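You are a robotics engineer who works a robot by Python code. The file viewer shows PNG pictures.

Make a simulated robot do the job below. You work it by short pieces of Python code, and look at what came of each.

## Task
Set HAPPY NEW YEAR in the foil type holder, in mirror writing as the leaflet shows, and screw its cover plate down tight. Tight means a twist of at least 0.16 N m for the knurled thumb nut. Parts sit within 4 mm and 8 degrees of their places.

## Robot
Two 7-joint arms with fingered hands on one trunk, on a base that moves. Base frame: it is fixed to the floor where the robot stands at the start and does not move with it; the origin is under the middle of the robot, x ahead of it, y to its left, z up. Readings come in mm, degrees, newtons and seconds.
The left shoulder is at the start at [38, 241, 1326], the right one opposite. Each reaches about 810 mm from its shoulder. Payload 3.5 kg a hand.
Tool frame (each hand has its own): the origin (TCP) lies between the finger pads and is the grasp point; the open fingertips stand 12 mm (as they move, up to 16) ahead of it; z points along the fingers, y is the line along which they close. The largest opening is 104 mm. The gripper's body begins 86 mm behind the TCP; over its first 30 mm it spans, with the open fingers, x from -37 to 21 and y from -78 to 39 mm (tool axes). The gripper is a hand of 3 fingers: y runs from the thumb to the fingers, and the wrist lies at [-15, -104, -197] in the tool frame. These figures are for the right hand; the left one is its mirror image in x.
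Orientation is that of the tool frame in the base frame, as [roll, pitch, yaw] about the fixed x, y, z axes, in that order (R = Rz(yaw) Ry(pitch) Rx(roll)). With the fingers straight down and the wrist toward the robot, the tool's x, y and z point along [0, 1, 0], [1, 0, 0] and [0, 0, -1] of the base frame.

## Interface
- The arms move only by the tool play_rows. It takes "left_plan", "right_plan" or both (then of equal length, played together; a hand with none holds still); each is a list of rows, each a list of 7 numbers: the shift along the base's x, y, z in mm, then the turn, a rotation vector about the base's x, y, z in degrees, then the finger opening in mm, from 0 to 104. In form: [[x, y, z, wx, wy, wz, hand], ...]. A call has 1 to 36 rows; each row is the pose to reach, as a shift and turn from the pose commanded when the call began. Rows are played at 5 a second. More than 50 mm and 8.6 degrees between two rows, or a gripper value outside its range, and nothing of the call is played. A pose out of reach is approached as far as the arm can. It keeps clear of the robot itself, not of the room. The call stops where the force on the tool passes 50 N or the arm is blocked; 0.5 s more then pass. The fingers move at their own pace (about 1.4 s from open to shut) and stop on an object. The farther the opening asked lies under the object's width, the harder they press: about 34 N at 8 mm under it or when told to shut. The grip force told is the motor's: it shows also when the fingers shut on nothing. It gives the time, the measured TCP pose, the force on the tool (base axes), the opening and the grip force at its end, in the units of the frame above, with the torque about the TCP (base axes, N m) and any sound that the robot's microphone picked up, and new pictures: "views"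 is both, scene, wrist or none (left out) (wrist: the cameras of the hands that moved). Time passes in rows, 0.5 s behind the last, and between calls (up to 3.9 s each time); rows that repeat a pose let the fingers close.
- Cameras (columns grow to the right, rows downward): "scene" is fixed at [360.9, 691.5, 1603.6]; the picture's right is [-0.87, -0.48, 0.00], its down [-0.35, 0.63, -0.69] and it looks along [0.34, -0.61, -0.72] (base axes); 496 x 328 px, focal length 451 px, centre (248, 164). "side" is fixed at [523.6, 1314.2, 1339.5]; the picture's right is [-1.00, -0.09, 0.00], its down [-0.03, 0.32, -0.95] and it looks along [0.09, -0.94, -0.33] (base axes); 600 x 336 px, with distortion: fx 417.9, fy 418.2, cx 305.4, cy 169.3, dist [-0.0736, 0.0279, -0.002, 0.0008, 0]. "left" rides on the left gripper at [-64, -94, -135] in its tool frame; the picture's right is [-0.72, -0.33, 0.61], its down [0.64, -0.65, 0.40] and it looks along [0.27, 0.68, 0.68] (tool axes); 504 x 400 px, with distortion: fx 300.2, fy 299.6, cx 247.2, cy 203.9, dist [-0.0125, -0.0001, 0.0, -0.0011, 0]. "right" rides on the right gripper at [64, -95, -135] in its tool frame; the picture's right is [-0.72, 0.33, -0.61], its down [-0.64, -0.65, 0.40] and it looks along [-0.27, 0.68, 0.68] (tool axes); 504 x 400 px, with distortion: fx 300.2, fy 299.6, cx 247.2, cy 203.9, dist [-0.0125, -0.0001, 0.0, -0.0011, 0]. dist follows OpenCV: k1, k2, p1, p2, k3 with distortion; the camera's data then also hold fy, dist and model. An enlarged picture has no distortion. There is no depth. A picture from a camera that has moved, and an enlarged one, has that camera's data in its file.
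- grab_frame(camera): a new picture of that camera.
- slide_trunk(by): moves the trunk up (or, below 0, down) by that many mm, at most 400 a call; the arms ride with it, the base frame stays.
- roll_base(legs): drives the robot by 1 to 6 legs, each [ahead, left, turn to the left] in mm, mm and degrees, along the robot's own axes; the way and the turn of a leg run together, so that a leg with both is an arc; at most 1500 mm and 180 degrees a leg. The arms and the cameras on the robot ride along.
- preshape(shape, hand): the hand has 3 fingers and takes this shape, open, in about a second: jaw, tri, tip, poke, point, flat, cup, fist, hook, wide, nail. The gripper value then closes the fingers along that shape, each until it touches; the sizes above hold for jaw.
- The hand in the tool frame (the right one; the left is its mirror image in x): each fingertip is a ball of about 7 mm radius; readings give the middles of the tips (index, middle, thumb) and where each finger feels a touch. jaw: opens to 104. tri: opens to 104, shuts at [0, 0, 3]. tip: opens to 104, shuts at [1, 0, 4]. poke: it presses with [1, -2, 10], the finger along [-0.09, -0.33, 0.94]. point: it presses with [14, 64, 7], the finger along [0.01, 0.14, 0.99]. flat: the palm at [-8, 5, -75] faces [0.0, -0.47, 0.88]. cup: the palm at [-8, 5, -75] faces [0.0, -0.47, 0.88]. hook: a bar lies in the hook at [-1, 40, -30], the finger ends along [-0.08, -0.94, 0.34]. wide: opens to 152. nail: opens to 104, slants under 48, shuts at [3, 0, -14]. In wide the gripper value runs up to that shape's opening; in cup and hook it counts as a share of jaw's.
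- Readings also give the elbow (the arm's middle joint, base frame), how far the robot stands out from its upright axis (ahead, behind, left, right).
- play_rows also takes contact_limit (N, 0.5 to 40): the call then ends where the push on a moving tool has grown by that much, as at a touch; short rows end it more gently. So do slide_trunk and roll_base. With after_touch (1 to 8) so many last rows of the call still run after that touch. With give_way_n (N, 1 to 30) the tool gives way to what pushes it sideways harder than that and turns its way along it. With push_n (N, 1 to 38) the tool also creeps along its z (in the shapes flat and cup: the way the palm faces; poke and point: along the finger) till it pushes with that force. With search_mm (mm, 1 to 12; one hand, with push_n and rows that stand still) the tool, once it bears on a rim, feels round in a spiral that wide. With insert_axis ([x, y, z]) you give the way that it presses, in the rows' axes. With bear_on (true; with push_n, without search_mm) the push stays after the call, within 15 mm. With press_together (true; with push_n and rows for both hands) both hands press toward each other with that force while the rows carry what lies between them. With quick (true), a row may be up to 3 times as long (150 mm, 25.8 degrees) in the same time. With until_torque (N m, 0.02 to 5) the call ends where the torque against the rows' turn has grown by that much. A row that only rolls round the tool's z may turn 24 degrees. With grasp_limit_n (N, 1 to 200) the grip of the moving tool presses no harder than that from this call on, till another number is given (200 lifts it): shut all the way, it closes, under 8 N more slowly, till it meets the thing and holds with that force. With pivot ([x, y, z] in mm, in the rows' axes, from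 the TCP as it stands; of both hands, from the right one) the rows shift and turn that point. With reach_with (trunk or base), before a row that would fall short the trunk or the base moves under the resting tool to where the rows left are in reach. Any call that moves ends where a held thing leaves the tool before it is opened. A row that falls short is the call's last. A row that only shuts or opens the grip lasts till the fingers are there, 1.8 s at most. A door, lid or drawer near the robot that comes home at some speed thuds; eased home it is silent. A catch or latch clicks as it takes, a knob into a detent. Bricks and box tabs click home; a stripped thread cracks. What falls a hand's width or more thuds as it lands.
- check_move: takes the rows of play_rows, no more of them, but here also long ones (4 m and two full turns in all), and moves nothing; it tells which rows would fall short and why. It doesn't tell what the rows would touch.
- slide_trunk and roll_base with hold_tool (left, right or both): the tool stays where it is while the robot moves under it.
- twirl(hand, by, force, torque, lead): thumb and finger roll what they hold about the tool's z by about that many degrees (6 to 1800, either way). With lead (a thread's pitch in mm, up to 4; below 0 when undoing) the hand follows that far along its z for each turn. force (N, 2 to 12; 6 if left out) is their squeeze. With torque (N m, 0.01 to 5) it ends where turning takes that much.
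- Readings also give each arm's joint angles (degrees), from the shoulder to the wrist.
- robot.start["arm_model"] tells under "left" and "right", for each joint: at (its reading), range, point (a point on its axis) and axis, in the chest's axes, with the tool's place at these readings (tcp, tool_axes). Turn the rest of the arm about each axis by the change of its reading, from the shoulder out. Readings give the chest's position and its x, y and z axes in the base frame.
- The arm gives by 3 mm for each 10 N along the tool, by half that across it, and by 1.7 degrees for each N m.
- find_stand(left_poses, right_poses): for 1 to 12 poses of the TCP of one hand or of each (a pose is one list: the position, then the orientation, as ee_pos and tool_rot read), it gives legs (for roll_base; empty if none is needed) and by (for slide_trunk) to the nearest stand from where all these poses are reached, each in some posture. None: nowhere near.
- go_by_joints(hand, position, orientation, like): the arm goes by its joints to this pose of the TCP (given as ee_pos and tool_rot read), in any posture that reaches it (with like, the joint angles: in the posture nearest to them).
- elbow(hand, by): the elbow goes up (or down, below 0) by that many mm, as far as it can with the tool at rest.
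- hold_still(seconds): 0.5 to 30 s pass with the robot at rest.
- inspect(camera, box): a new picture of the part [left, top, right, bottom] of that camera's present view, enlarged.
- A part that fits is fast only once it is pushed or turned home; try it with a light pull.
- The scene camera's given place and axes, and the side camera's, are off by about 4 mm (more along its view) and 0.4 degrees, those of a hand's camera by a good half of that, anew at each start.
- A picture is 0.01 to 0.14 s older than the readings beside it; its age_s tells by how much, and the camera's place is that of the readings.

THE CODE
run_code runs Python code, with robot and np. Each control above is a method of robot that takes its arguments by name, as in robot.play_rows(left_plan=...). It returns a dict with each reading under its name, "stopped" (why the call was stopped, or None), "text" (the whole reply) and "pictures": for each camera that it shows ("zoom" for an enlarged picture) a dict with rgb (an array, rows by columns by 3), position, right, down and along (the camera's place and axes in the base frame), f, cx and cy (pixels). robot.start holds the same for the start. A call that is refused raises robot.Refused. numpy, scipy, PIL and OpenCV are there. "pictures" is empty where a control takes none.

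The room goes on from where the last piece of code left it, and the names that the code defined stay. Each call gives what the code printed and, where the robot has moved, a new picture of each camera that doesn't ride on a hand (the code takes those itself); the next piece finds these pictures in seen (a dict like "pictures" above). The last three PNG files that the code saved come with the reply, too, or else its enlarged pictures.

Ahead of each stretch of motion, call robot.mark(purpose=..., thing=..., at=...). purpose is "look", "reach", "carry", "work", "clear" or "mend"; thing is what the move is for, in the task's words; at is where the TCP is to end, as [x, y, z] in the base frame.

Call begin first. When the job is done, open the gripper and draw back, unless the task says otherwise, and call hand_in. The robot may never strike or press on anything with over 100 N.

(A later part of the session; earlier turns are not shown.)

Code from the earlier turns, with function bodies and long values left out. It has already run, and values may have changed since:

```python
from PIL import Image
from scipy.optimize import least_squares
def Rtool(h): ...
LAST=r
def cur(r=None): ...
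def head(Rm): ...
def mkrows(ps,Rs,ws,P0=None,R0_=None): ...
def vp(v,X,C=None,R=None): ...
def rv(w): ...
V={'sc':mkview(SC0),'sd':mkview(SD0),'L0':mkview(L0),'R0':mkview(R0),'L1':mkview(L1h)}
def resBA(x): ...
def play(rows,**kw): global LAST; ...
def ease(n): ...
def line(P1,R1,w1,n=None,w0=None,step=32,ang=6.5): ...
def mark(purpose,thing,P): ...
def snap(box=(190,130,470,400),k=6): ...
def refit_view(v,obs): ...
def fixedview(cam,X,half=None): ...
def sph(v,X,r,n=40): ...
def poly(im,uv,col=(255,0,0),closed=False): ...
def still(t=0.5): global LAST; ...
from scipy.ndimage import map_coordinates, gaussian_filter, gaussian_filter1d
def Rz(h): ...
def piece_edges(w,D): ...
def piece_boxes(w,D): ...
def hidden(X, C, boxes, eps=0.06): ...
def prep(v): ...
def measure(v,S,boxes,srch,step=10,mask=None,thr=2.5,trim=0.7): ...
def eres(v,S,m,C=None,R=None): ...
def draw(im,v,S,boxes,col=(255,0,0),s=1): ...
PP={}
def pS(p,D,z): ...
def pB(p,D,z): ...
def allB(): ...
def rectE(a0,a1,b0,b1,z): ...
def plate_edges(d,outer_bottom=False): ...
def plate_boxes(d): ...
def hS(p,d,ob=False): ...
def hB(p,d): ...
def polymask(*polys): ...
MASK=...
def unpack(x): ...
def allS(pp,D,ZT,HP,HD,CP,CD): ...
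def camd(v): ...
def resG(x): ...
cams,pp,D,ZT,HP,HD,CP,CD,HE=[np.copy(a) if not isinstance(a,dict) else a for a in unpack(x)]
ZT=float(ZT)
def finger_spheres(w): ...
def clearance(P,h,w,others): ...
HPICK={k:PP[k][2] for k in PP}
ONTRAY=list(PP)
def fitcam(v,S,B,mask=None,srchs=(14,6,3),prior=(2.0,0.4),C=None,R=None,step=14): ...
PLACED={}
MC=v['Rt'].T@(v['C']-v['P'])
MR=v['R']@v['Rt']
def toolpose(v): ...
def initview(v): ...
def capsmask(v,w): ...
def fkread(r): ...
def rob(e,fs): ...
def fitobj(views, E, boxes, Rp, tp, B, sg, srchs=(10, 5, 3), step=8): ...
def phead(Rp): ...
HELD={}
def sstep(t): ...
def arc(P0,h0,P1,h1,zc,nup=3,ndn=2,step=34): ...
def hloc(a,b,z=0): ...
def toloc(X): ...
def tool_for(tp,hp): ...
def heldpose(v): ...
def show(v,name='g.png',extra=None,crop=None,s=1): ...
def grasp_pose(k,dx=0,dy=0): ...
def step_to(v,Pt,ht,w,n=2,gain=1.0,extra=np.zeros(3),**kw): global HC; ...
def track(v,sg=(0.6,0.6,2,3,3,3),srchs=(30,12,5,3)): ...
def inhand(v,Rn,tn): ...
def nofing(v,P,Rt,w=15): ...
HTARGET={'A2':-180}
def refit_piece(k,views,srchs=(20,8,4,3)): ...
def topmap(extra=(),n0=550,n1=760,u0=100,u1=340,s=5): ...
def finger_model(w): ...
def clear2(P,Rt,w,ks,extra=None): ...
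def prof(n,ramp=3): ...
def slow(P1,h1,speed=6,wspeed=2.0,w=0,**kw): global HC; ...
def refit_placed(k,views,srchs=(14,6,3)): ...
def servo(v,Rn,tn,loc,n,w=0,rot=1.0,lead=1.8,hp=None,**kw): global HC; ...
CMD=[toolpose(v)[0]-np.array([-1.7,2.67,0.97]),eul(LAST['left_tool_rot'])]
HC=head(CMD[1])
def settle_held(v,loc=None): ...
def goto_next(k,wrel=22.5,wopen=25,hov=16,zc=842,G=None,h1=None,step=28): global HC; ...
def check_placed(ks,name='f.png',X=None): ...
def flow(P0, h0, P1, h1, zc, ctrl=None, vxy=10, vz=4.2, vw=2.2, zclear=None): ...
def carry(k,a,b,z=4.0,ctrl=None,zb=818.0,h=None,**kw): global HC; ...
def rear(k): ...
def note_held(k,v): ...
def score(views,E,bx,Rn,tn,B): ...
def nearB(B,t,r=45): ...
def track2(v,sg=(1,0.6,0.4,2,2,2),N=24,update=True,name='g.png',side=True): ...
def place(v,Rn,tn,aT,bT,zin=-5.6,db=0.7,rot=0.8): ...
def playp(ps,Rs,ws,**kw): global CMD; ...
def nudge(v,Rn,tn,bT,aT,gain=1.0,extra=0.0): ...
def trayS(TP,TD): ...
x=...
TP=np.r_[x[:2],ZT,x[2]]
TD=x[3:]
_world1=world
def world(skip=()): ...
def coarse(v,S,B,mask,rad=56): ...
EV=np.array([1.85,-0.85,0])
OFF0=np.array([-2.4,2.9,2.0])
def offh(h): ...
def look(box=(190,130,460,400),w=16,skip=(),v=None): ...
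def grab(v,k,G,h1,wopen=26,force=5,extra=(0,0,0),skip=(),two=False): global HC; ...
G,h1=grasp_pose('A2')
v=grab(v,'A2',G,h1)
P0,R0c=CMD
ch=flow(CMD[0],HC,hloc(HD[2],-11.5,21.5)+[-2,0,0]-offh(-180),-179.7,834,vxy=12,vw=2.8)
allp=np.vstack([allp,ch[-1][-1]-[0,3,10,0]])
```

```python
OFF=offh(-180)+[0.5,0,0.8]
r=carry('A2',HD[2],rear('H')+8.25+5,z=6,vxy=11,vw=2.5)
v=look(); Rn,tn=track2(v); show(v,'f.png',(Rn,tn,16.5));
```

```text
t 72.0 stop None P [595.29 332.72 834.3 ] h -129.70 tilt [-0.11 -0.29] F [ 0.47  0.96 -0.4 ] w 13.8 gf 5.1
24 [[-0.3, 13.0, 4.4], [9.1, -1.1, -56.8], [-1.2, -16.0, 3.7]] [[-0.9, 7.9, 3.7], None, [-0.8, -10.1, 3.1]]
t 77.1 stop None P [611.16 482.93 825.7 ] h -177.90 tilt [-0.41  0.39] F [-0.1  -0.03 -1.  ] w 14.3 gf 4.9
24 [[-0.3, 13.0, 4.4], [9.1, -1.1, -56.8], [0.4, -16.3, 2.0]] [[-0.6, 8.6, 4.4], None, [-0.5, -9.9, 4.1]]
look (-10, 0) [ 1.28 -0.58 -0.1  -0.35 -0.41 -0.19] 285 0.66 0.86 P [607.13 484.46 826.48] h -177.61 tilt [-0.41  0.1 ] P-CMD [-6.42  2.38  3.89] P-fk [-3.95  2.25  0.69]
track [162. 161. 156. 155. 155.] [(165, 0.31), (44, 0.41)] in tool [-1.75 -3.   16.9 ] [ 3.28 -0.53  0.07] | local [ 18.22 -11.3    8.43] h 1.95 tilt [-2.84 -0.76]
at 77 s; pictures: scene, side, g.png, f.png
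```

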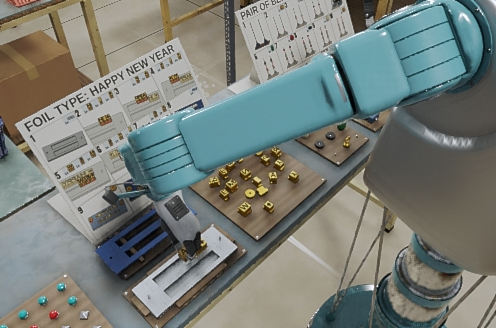

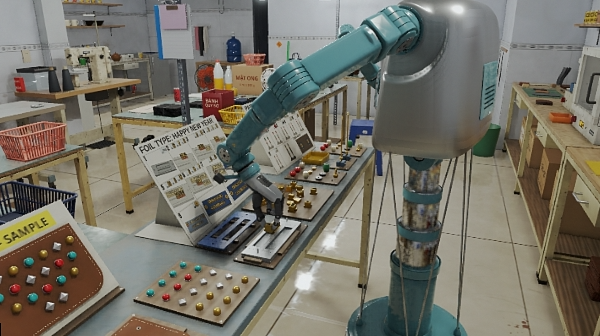

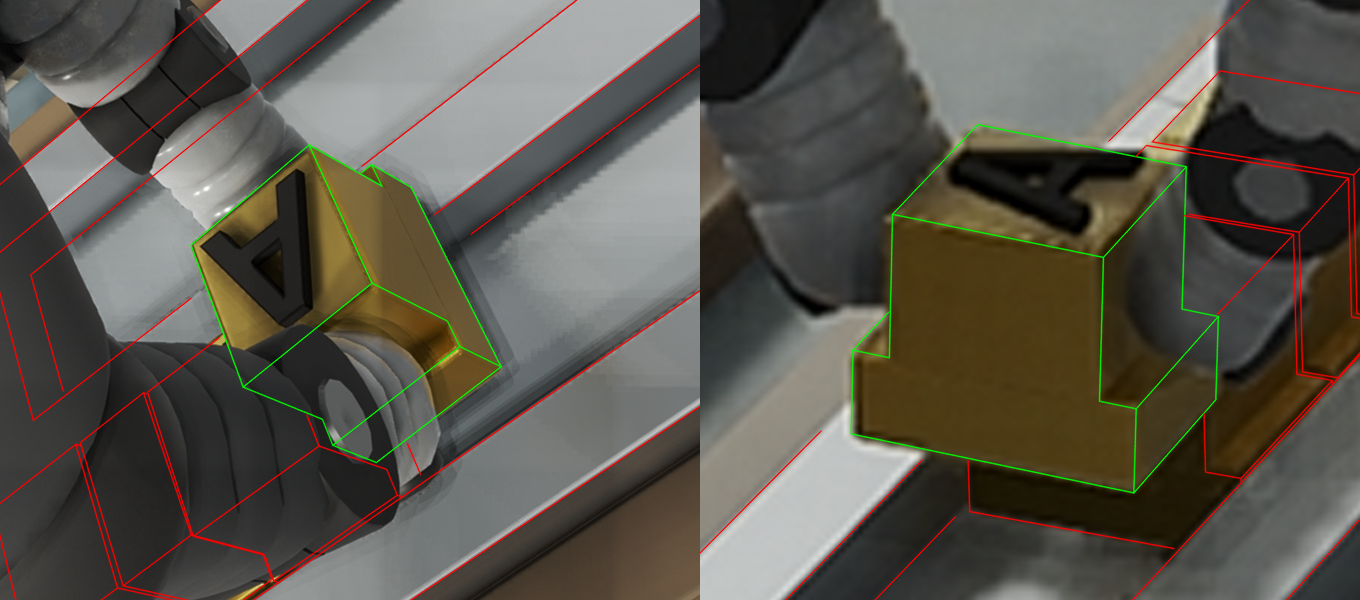

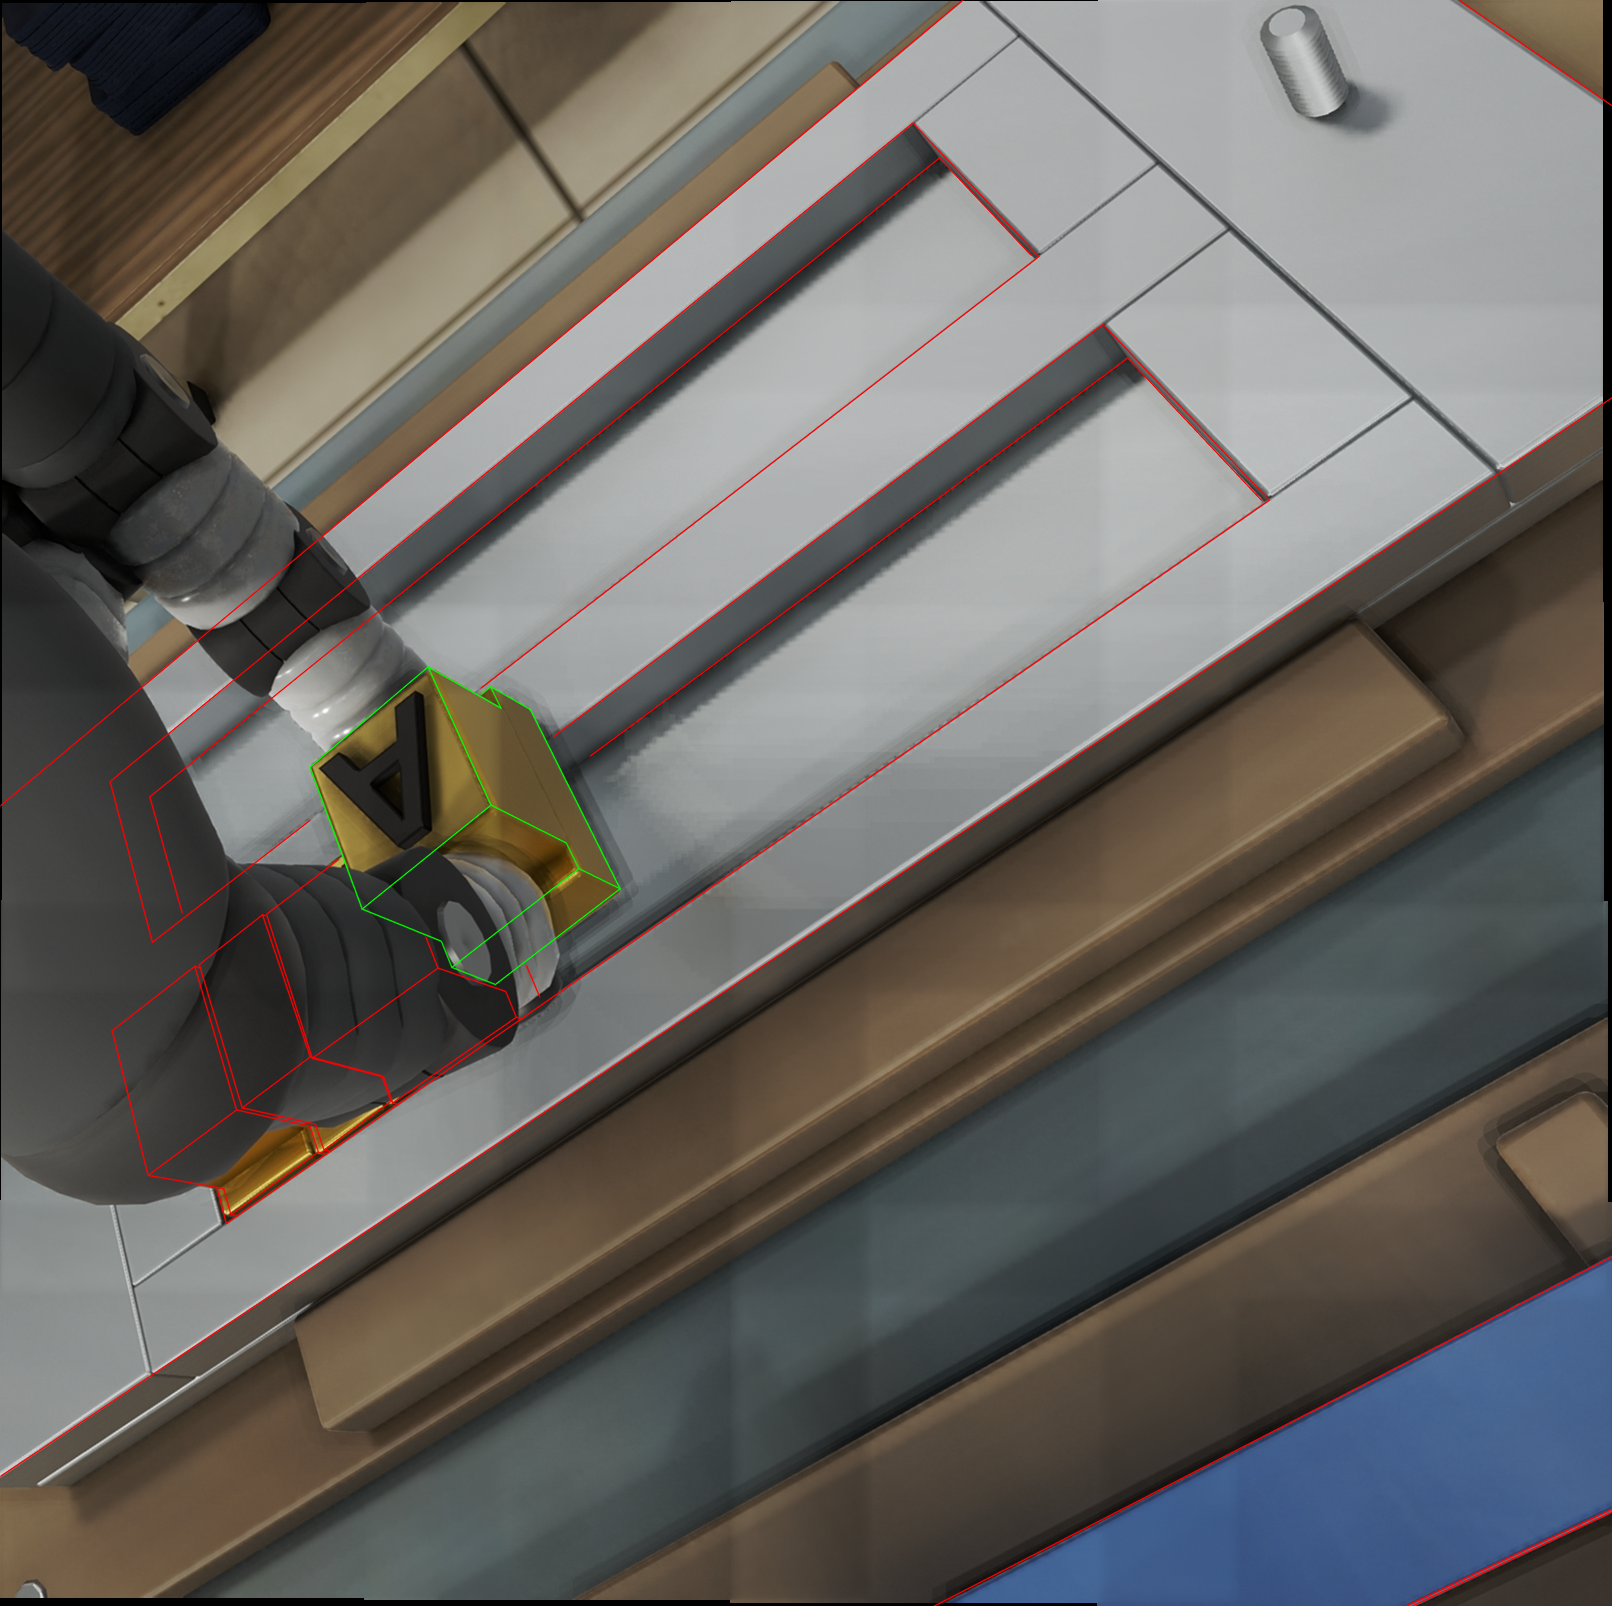

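```python
print(rear('H'))
bT=rear('H')+8.25+0.45
v,Rn,tn=place(v,Rn,tn,HD[2],bT,zin=-4.8,db=0.6)
sc=fixedview('scene',tn+[0,0,10]); show(sc,'f.png',(Rn,tn,16.5),(tn+[0,0,10],400,300),s=5); print(bT)
```

```text
-22.995677656158726
servo dP [ 0.39 -2.16 -7.01] drot [-0.57  2.29 -1.57]
t 78.0 stop None P [614.11 481.25 816.1 ] h -179.22 tilt [-2.59 -0.54] F [ 0.58  1.3  -0.6 ] w 14.3 gf 4.9
look (6, 2) [ 0.73 -0.74 -0.53 -0.31 -0.35 -0.07] 265 0.64 0.86 P [608.04 481.34 818.48] h -179.31 tilt [-2.64 -0.49] P-CMD [-5.89  1.42  2.9 ] P-fk [-4.07  1.62  0.32]
track [152. 144. 143. 133. 130.] [(170, 0.27), (42, 0.6)] in tool [-2.04 -3.24 16.63] [ 3.52 -1.16  0.02] | local [ 18.76 -14.38   0.57] h 0.31 tilt [-0.87 -0.71]
servo dP [-0.8   0.68  0.13] drot [-0.  0. -0.]
t 78.8 stop None P [611.98 482.95 817.6 ] h -179.32 tilt [-2.39 -0.43] F [-0.29 -0.08  0.3 ] w 14.3 gf 5.3
look (6, -14) [ 0.31 -0.71 -0.47 -0.38 -0.23 -0.17] 255 0.63 0.90 P [608.   483.15 818.26] h -179.20 tilt [-2.52 -0.42] P-CMD [-5.13  2.55  2.54] P-fk [-4.25 -0.44  0.33]
track [140. 140. 139. 135. 128.] [(167, 0.34), (39, 0.66)] in tool [-1.81 -3.1  16.83] [ 3.5  -0.55 -0.13] | local [ 18.61 -12.78   0.16] h 0.59 tilt [-0.96 -0.19]
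servo dP [-0.64 -0.91  0.54] drot [-0.  0. -0.]
t 79.4 stop None P [611.49 483.64 818.3 ] h -179.32 tilt [-2.39 -0.43] F [-0.05 -0.95 -0.4 ] w 14.3 gf 4.8
look (10, -20) [ 0.36 -0.91 -0.38 -0.41 -0.23 -0.13] 261 0.68 0.90 P [607.85 482.68 818.61] h -179.24 tilt [-2.52 -0.38] P-CMD [-4.64  2.99  2.36] P-fk [-4.08 -0.64  0.76]
track [154. 154. 154. 151. 135.] [(170, 0.28), (41, 0.6)] in tool [-1.82 -3.15 16.8 ] [ 3.57 -0.53 -0.15] | local [ 18.51 -13.24   0.54] h 0.56 tilt [-1.04 -0.2 ]
NOT ALIGNED
-14.295677656158727
at 79 s; pictures: scene, side, g.png, f.png
```

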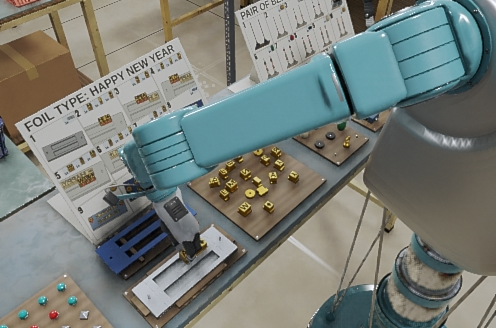

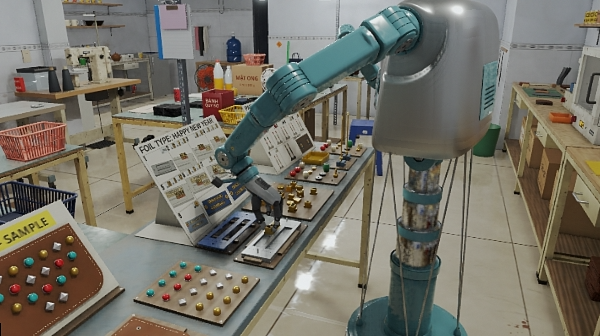

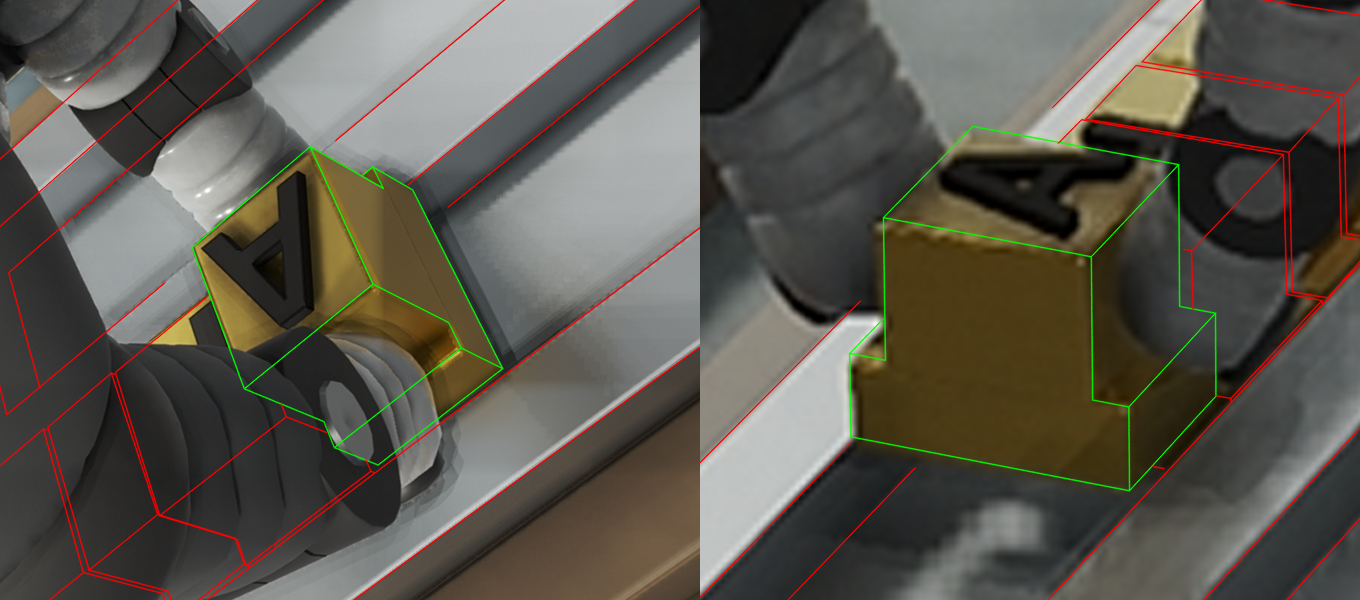

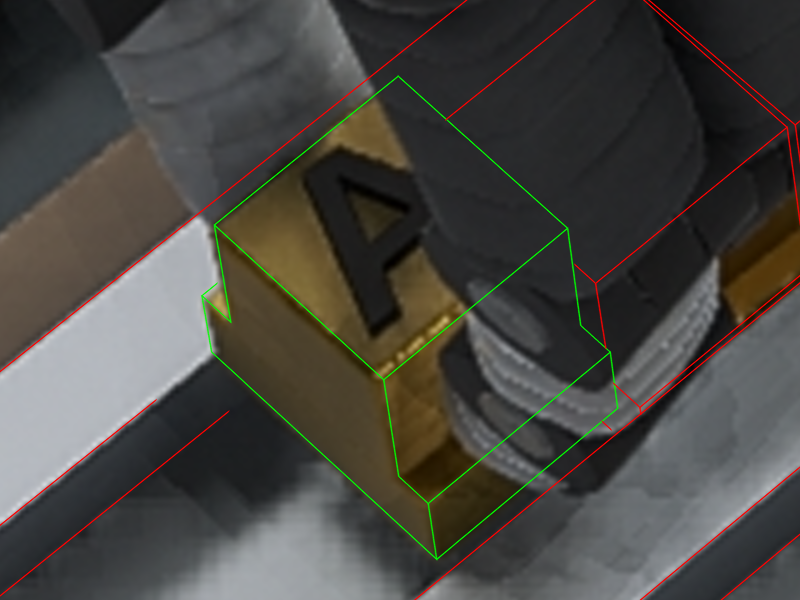

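```python
r=servo(v,Rn,tn,(HD[2],bT,-5.0),4,rot=0,lead=1.5,contact_limit=2.5)
v=look(); Rn,tn=track2(v,N=14)
sc=fixedview('scene',tn+[0,0,10]); show(sc,'f.png',(Rn,tn,16.5),(tn+[0,0,10],400,300),s=5); print(bT)
```

```text
servo dP [-0.54 -1.06 -5.54] drot [-0.  0. -0.]
t 81.1 stop stopped in row 4 (left hand): the force on the tool changed by as much as was asked; the commanded pose now lies on the row's line, as far along as the tool got P [611.78 481.03 812.2 ] h -179.32 tilt [-2.39 -0.43] F [0.1  0.03 0.1 ] w 14.4 gf 4.5
look (6, -6) [ 0.5  -1.32 -0.07 -0.52 -0.22 -0.07] 263 0.66 0.84 P [606.86 481.77 813.4 ] h -179.30 tilt [-2.51 -0.28] P-CMD [-5.09  3.15  2.41] P-fk [-4.11 -0.22  0.82]
track [141. 132. 120. 116. 113.] [(164, 0.19), (41, 0.56)] in tool [-1.65 -3.6  16.65] [ 4.62  1.63 -0.34] | local [ 17.98 -14.27  -4.53] h 0.78 tilt [-2.14  1.83]
-14.295677656158727
at 81 s; pictures: scene, side, g.png, f.png
```

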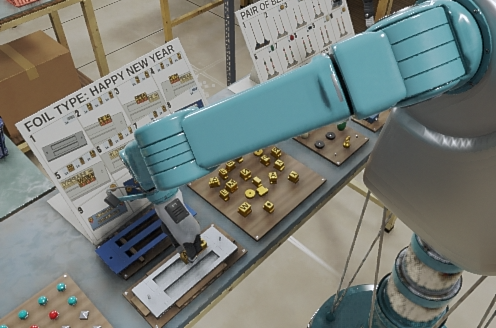

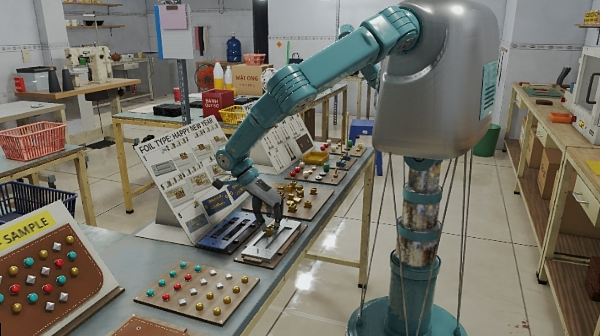

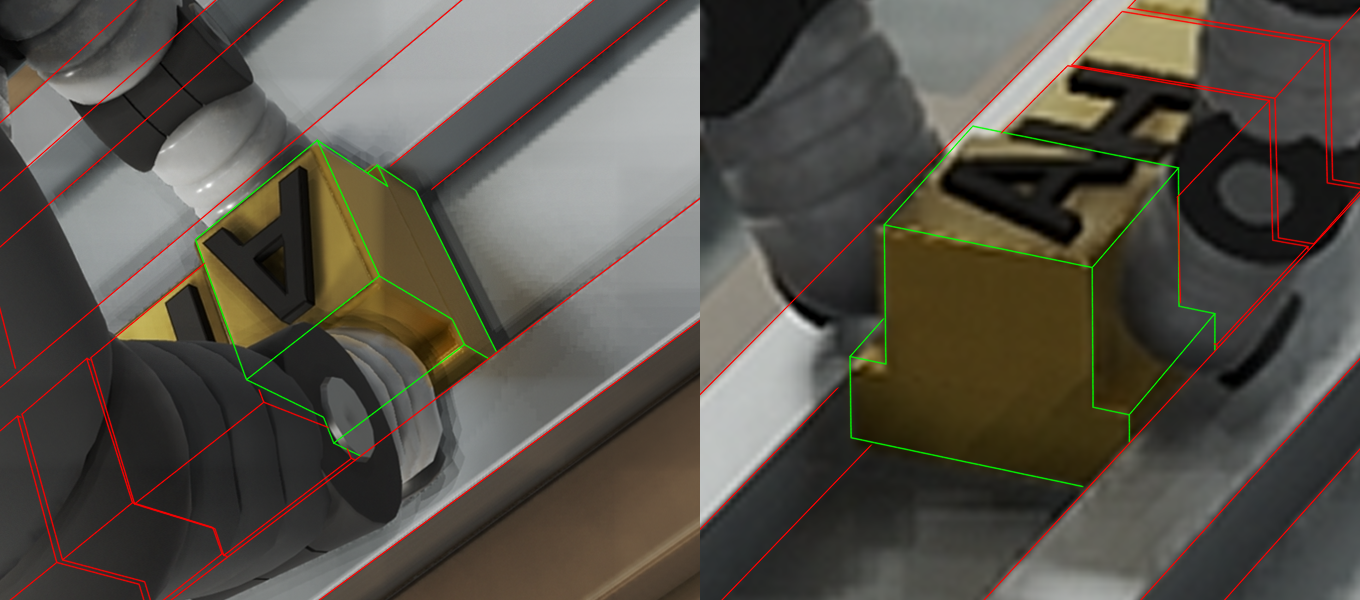

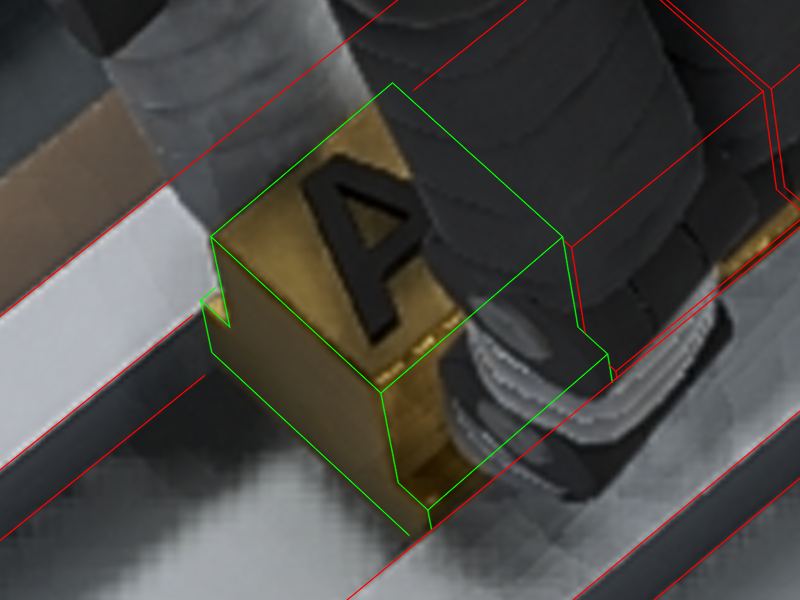

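```python
HPICK['P2']=PP['P2'][2]-180; HTARGET['P2']=-180
G,h1=grasp_pose('P2',dx=0.8); print(G,h1,clear2(G,Rtool(h1),23,[k for k in ONTRAY if k!='P2']))
OFF=np.array([-5.5,2.5,2.6])
P0,R0c=CMD
txt=robot.check_move(left_plan=mkrows([P0+[0,0,25],np.r_[(P0+G)[:2]/2,840],G+[0,0,25]-OFF,G-OFF],[Rtool(h1)]*4,[23]*4,P0,R0c))['text']; print(txt)
if 'every row' in txt:
    settle_held(v)
    G,h1=goto_next('P2',wopen=24,G=G,h1=h1,step=24)
    v=look(w=24); print(G,h1)
    show(v,crop=(G,500,450)); check_placed(['A2'])
```

```text
[684.78 159.58 807.91] -179.7326385071055 {'Y1': (0.6, 1)}
every row is in reach
left fingertips at the last pose, as now bent (base frame): [[694.0, -24.0, 803.0], [707.0, -36.0, 864.0], [722.0, -31.0, 805.0]]
t 82.1 stop None P [611.56 481.07 812.3 ] h -179.32 tilt [-2.39 -0.43] F [-0.36  0.94  0.2 ] w 20.6 gf 0.0
t 86.5 stop None P [687.59 158.52 824.2 ] h -179.90 tilt [-0.4  0.1] F [ 0.2  -0.36 -0.4 ] w 23.5 gf 0.0
look (-8, 2) [ 1.48 -0.26 -0.22 -0.14 -0.5  -0.02] 721 0.96 0.62 P [683.55 160.69 825.5 ] h -179.71 tilt [-0.5  -0.11] P-CMD [-6.73  3.61  4.2 ] P-fk [-4.61  1.86  1.14]
[684.78 159.58 807.91] -179.7326385071055
at 86 s; pictures: scene, side, g.png, f.png
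```

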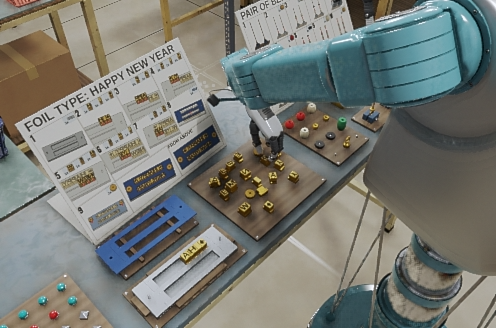

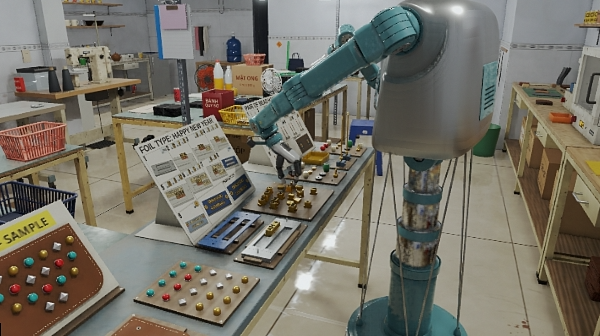

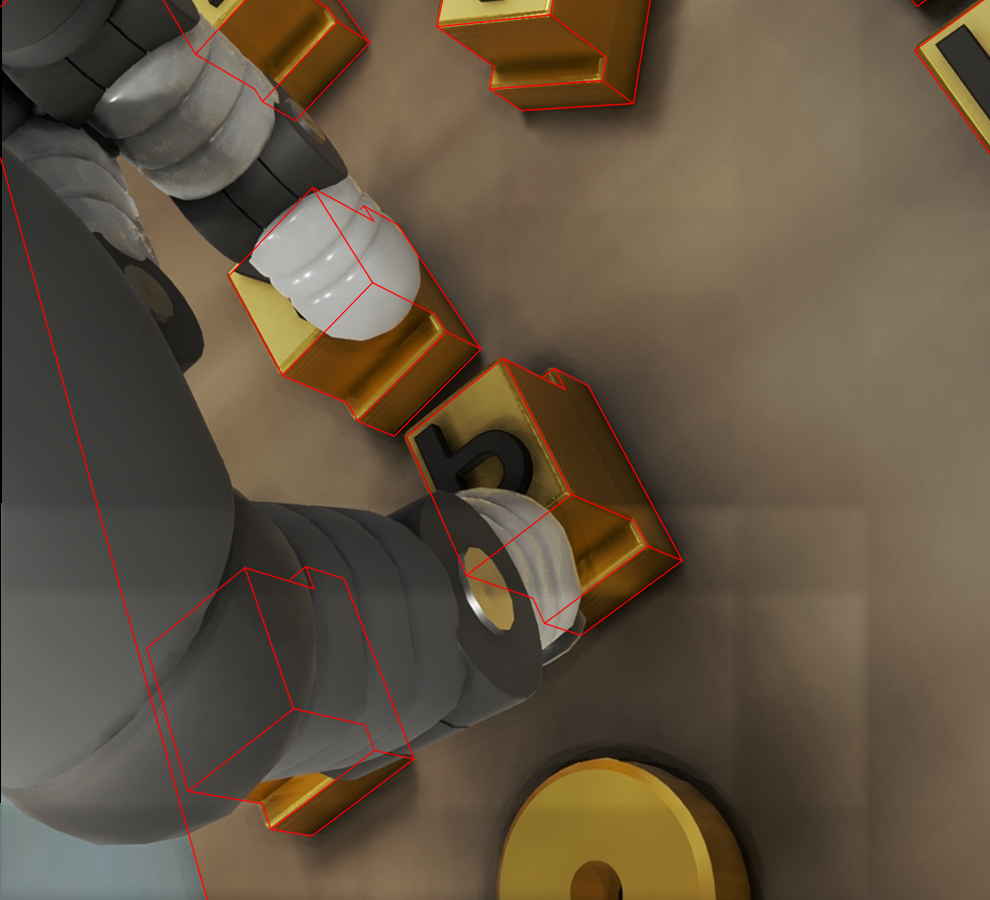

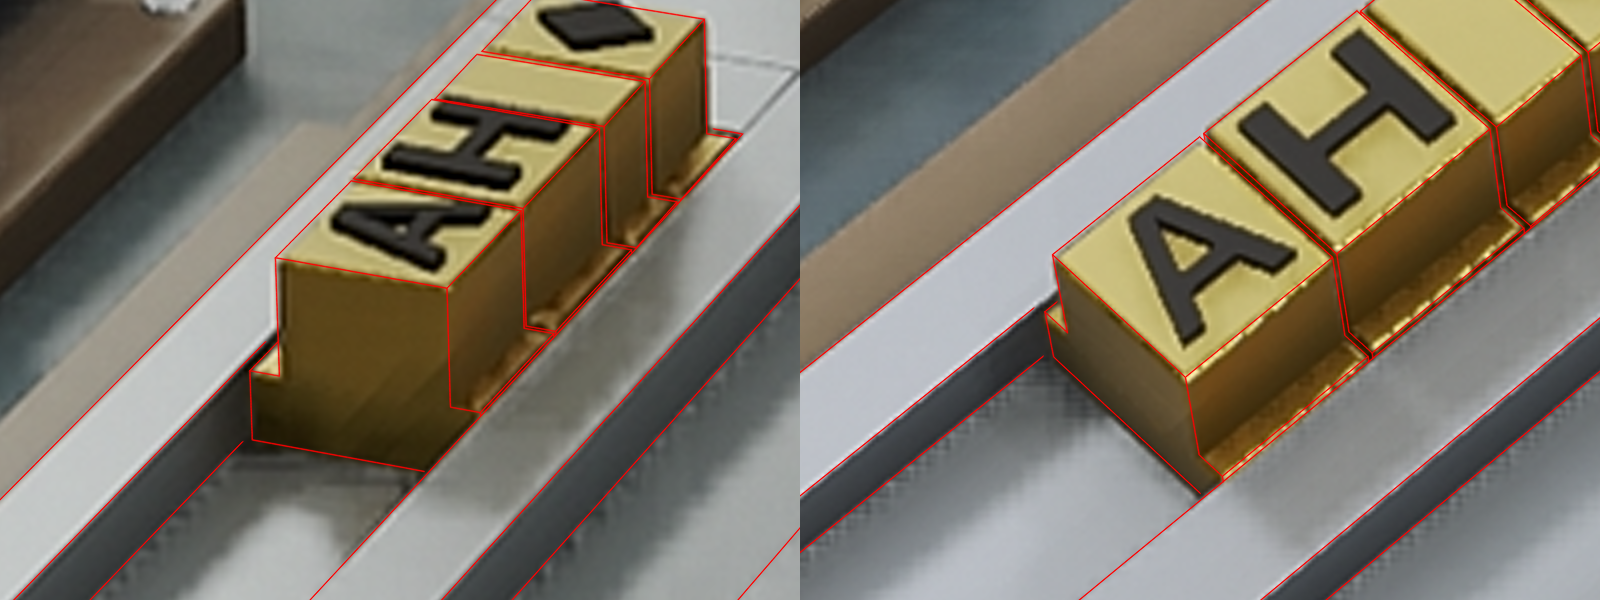

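```python
def check_placed(ks,name='f.png'):
    X=np.r_[PLACED[ks[-1]][:2],806]
    sd=fixedview('side',X); sc=fixedview('scene',X)
    for k in ks:
        old=PLACED[k].copy(); refit_placed(k,[(sc,None,0.6),(sd,None,0.6)],srchs=(5,3))
    a=show(sd,None,crop=(X,400,300),s=5); b=show(sc,None,crop=(X,400,300),s=4)
    hh=min(a.shape[0],b.shape[0]); Image.fromarray(np.hstack([a[:hh],b[:hh]])).save(name); return sd,sc
check_placed(['H','A2'],'h.png')
G=G+[0.7,0.3,0]
v2=grab(v,'P2',G,h1,wopen=24,two=True,extra=(-0.5,0.3,0))
```

```text
placed H d [ 0.23 -0.28  0.01  0.01 -0.02 -0.98] [(29, 0.36), (16, 0.82)] local [ 18.2  -32.03  -7.67] h -0.98 edges -40.78 -23.28
placed A2 d [-0.19  0.24 -0.    0.1  -0.01  0.31] [(37, 0.49), (24, 0.35)] local [ 17.78 -14.01  -7.68] h 0.31 edges -22.26 -5.76
t 87.9 stop None P [690.75 157.21 806.  ] h -179.80 tilt [-0.2 -0. ] F [ 0.65  0.28 -0.2 ] w 23.4 gf 0.0
look (6, 2) [-0.07 -0.56  0.11 -0.26 -0.03 -0.06] 650 0.90 0.60 P [685.02 158.76 807.84] h -179.69 tilt [-0.03  0.01] P-CMD [-6.68  2.19  4.13] P-fk [-4.65  0.36  1.14]
residual [0.45 1.12 0.07]
t 89.5 stop None P [690.86 158.69 806.6 ] h -179.80 tilt [-0.2  0.1] F [-0.12  0.07  0.  ] w 13.2 gf 5.5
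[[-0.6, 11.7, 3.5], [9.2, -3.6, -54.0], [0.4, -16.9, 3.2]] [[-1.1, 7.0, 4.3], None, [-0.7, -10.9, 3.2]]
look (2, 0) [ 0.3  -0.19 -0.36 -0.12 -0.17 -0.08] 604 0.87 0.61 P [685.58 160.2  807.52] h -179.67 tilt [-0.17 -0.13] P-CMD [-6.58  2.51  3.76] P-fk [-4.42  0.73  1.24]
held P2 moved [ 2.12  0.62 -0.  ] [(78, 0.18)] score 105 in tool [ 0.77 -2.97 18.01] rot [ 0.58 -0.05  2.74]
at 90 s; pictures: scene, side, h.png, f.png
```

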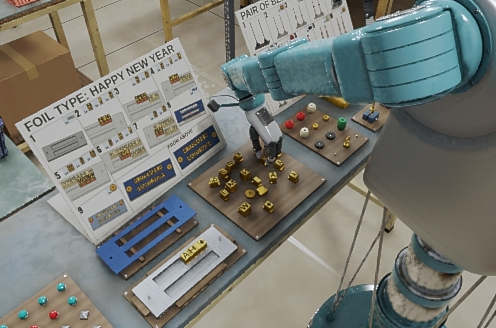

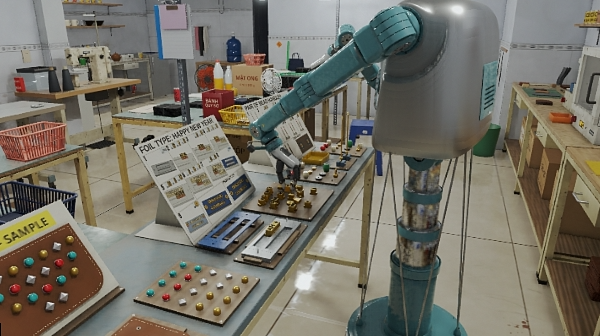

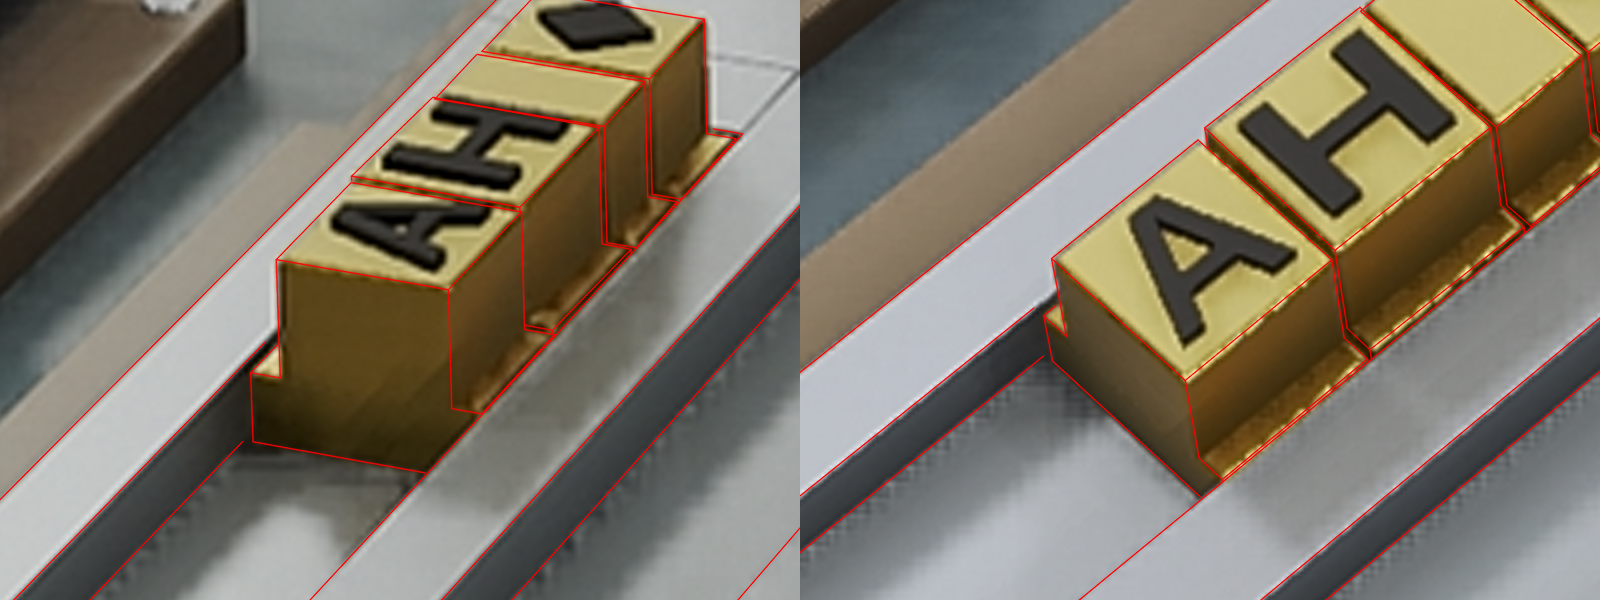

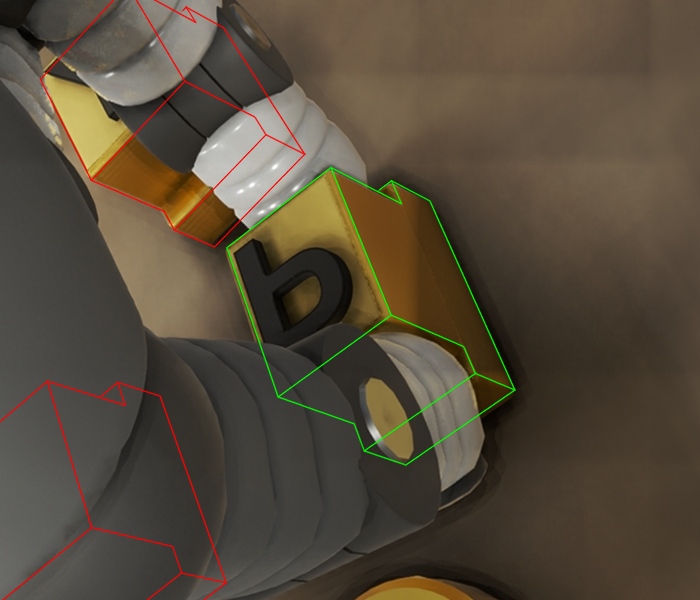

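```python
v=v2; OFF=np.array([-6.2,2.4,3.4])
bT=rear('A2')+7.1+0.3
r=carry('P2',HD[2],bT+2.8,z=4.5,ctrl=(620,250),vxy=11.5)
v=look(); Rn,tn=track2(v); print(bT)
```

```text
t 94.4 stop None P [633.   302.24 832.2 ] h -178.30 tilt [-0.39 -0.21] F [ 0.18  0.46 -1.  ] w 11.4 gf 5.1
22 [[-0.6, 11.7, 3.5], [8.8, -2.7, -57.1], [-1.0, -16.4, 3.6]] [[-0.5, 7.3, 3.9], None, [-1.0, -11.1, 2.2]]
t 98.9 stop None P [610.68 503.01 821.7 ] h -176.80 tilt [-0.19 -0.11] F [-0.04 -0.22 -0.2 ] w 12.3 gf 4.8
22 [[-0.6, 11.7, 3.5], [8.8, -2.7, -57.1], [0.0, -16.8, 2.5]] [[-0.6, 7.0, 4.3], None, [0.7, -11.2, 3.4]]
look (4, -8) [ 0.46 -0.53  0.17 -0.3  -0.21 -0.19] 250 0.36 0.89 P [607.04 502.81 823.48] h -176.71 tilt [-0.21  0.05] P-CMD [-5.72  2.5   3.24] P-fk [-4.8   0.85  0.77]
track [134. 131. 131. 130. 129.] [(126, 0.31), (37, 0.58)] in tool [ 0.51 -3.72 17.69] [ 2.46 -2.06  2.27] | local [19.11  4.86  4.64] h 0.62 tilt [-2.17 -2.19]
1.638140334423354
at 99 s; pictures: scene, side, g.png
```

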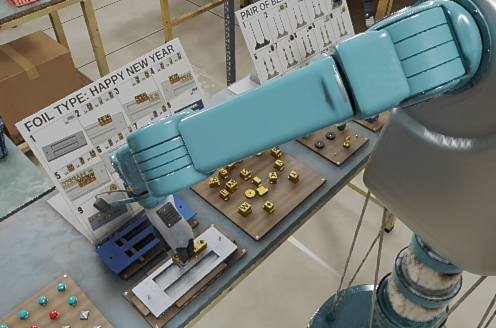

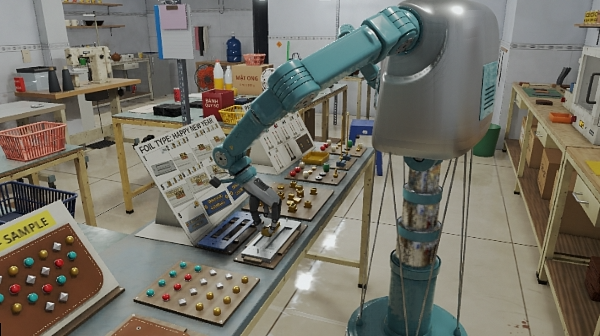

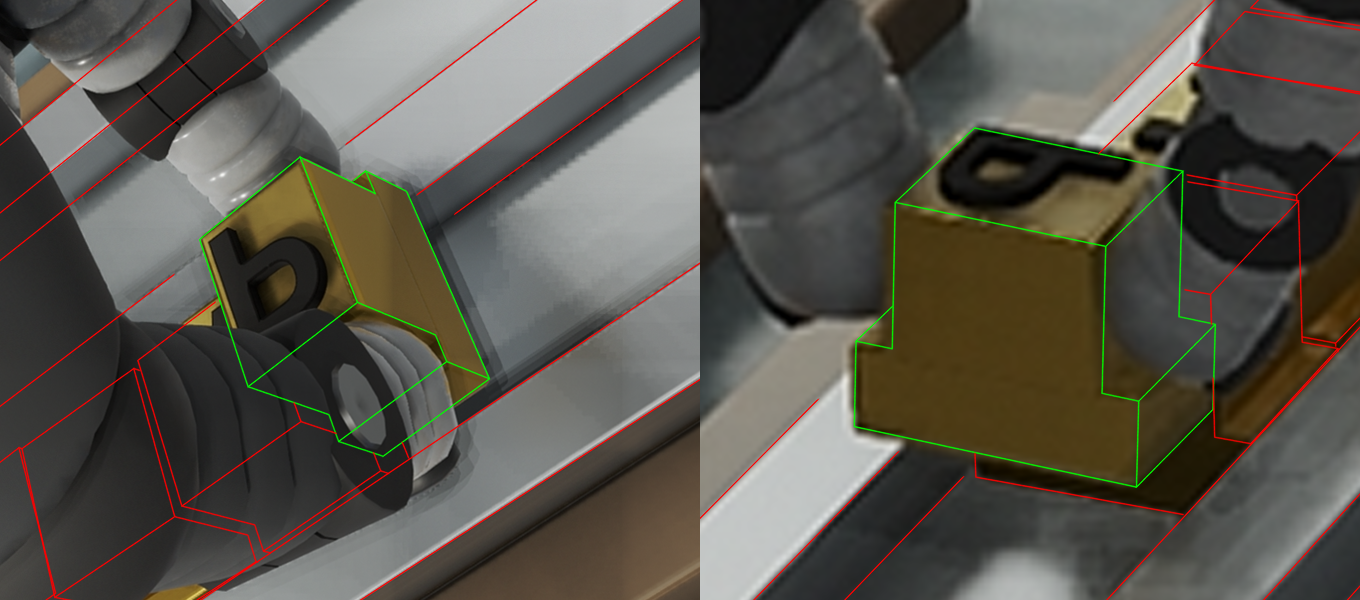

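```python
def place(v,Rn,tn,aT,bT,zin=-4.7,db=0.6,rot=0.75):
    for it in range(4):
        l=toloc(tn); hd=abs((phead(Rn)-HP[3]+90)%180-90)
        marg=0.72-0.5*PP[HELD['k']][3]*np.radians(hd)*0.7
        if l[2]<2.4 and abs(l[0]-aT)<min(0.6,marg)+(0.15 if l[2]>1.2 else 0) and -0.3<l[1]-bT<db+1.1: break
        if it==3: print('NOT ALIGNED'); return v,Rn,tn
        zt=1.5 if it==0 else max(min(l[2]-0.3,1.0),0.7)
        ea=aT-l[0]; a_=aT+(0.4*np.sign(ea) if it>0 and abs(ea)>0.4 else 0)
        r=servo(v,Rn,tn,(a_,bT+db if (it==0 or abs(l[1]-bT-db)>0.7) else l[1],zt),3 if it==0 else 2,rot=rot if (it==0 or hd>1.5) else 0,contact_limit=2.5)
        v=look(); Rn,tn=track2(v,N=12)
        if r['stopped']: return v,Rn,tn
    l=toloc(tn)
    r=servo(v,Rn,tn,(aT,bT-0.3*min(1,max(0,l[1]-bT)),zin),4,rot=0,lead=1.4,contact_limit=2.5)
    v=look(); Rn,tn=track2(v,N=14); print('target',aT,bT)
    return v,Rn,tn
v,Rn,tn=place(v,Rn,tn,HD[2],bT)
```

```text
servo dP [-0.62 -2.09 -3.06] drot [-1.64  1.64 -0.49]
t 100.0 stop None P [610.91 499.86 819.2 ] h -177.16 tilt [-1.81 -1.79] F [ 0.42 -0.4  -0.8 ] w 13.0 gf 4.8
look (2, -6) [ 0.25 -0.34  0.05 -0.32 -0.17 -0.23] 249 0.47 0.93 P [606.62 500.46 820.83] h -177.19 tilt [-1.8  -1.57] P-CMD [-5.53  2.24  3.65] P-fk [-4.37  0.87  0.45]
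track [125. 122. 120. 119. 119.] [(132, 0.38), (39, 0.65)] in tool [-0.34 -4.1  17.27] [ 2.89 -2.4  -0.65] | local [18.53  2.86  2.29] h 3.13 tilt [-0.95 -0.99]
servo dP [-0.55 -1.53 -6.99] drot [-0.  0. -0.]
t 101.6 stop stopped in row 4 (left hand): the force on the tool changed by as much as was asked; the commanded pose now lies on the row's line, as far along as the tool got P [610.67 498.86 813.7 ] h -177.15 tilt [-1.72 -1.69] F [0.26 0.18 0.7 ] w 11.0 gf 4.5
look (6, -10) [-0.68  0.13 -0.82 -0.22 -0.09 -0.31] 231 0.39 0.95 P [606.21 499.05 814.25] h -177.12 tilt [-1.73 -1.67] P-CMD [-5.38  2.36  3.19] P-fk [-5.24  0.51 -0.01]
track [132. 128. 118. 118. 116.] [(123, 0.17), (33, 0.23)] in tool [-0.3  -3.74 17.73] [-0.33 -1.35  1.38] | local [17.76  1.36 -4.73] h 1.14 tilt [2.11 0.33]
target 17.965372915565357 1.638140334423354
at 102 s; pictures: scene, side, g.png
```

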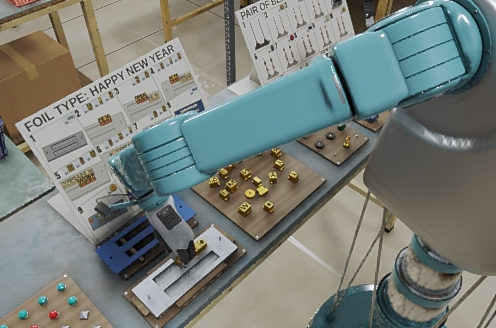

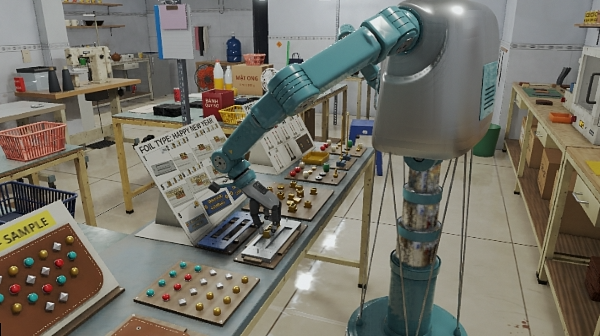

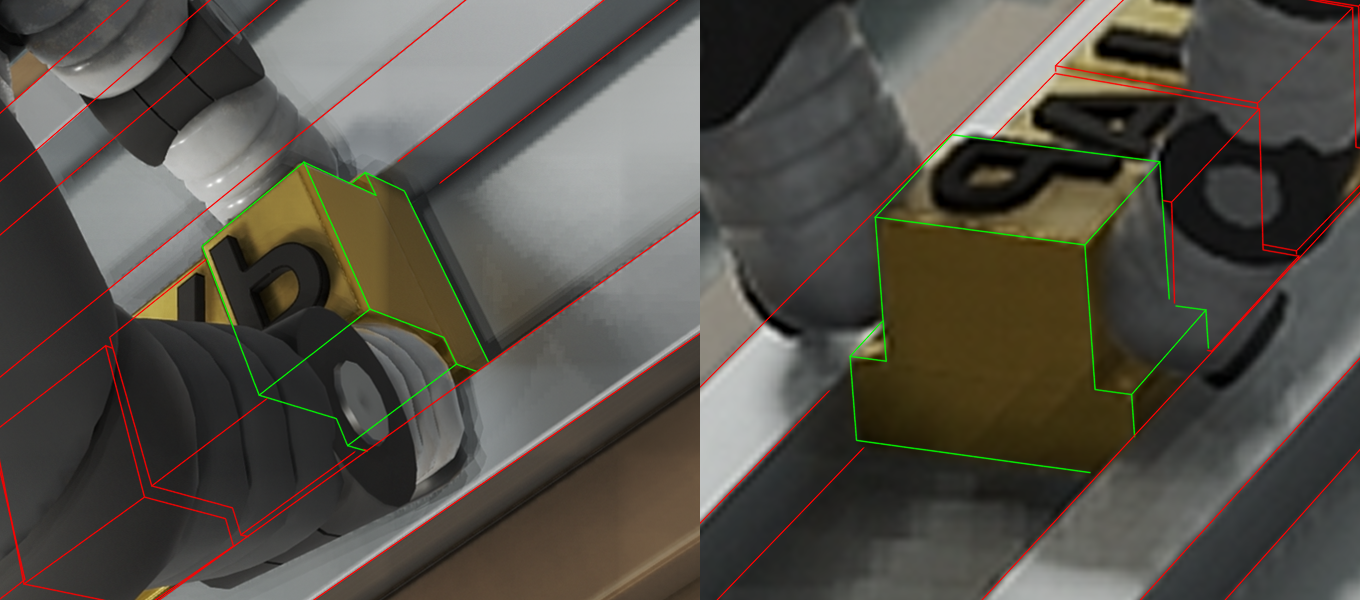

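```python
GY=-1.8
OFF=np.array([-6.0,2.2,3.3]); settle_held(v)
G,h1=goto_next('P1',wopen=25,step=24)
v=look(w=25); print(G,h1)
show(v,crop=(G,500,450)); check_placed(['P2']);
```

```text
t 103.1 stop None P [610.89 498.82 813.6 ] h -177.15 tilt [-1.72 -1.69] F [ 1.28 -0.9   0.4 ] w 21.2 gf 0.1
t 106.8 stop None P [726.43 295.91 822.7 ] h -120.90 tilt [-0.09 -0.53] F [ 0.28 -0.65  0.3 ] w 23.1 gf 0.0
look (2, -10) [ 0.41  1.58 -1.25  0.43 -0.31 -0.23] 717 0.72 0.70 P [723.13 295.91 823.83] h -120.89 tilt [-0.31 -0.68] P-CMD [-5.56  0.61  3.22] P-fk [-3.8   0.04  0.31]
[722.69 297.5  807.91] -121.11658431569748
placed P2 d [-0.1  -0.11  0.01  0.08 -0.    0.95] [(33, 0.47), (24, 0.52)] local [17.87  1.27 -7.67] h 0.95 edges -5.83 8.37
at 107 s; pictures: scene, side, g.png, f.png
```

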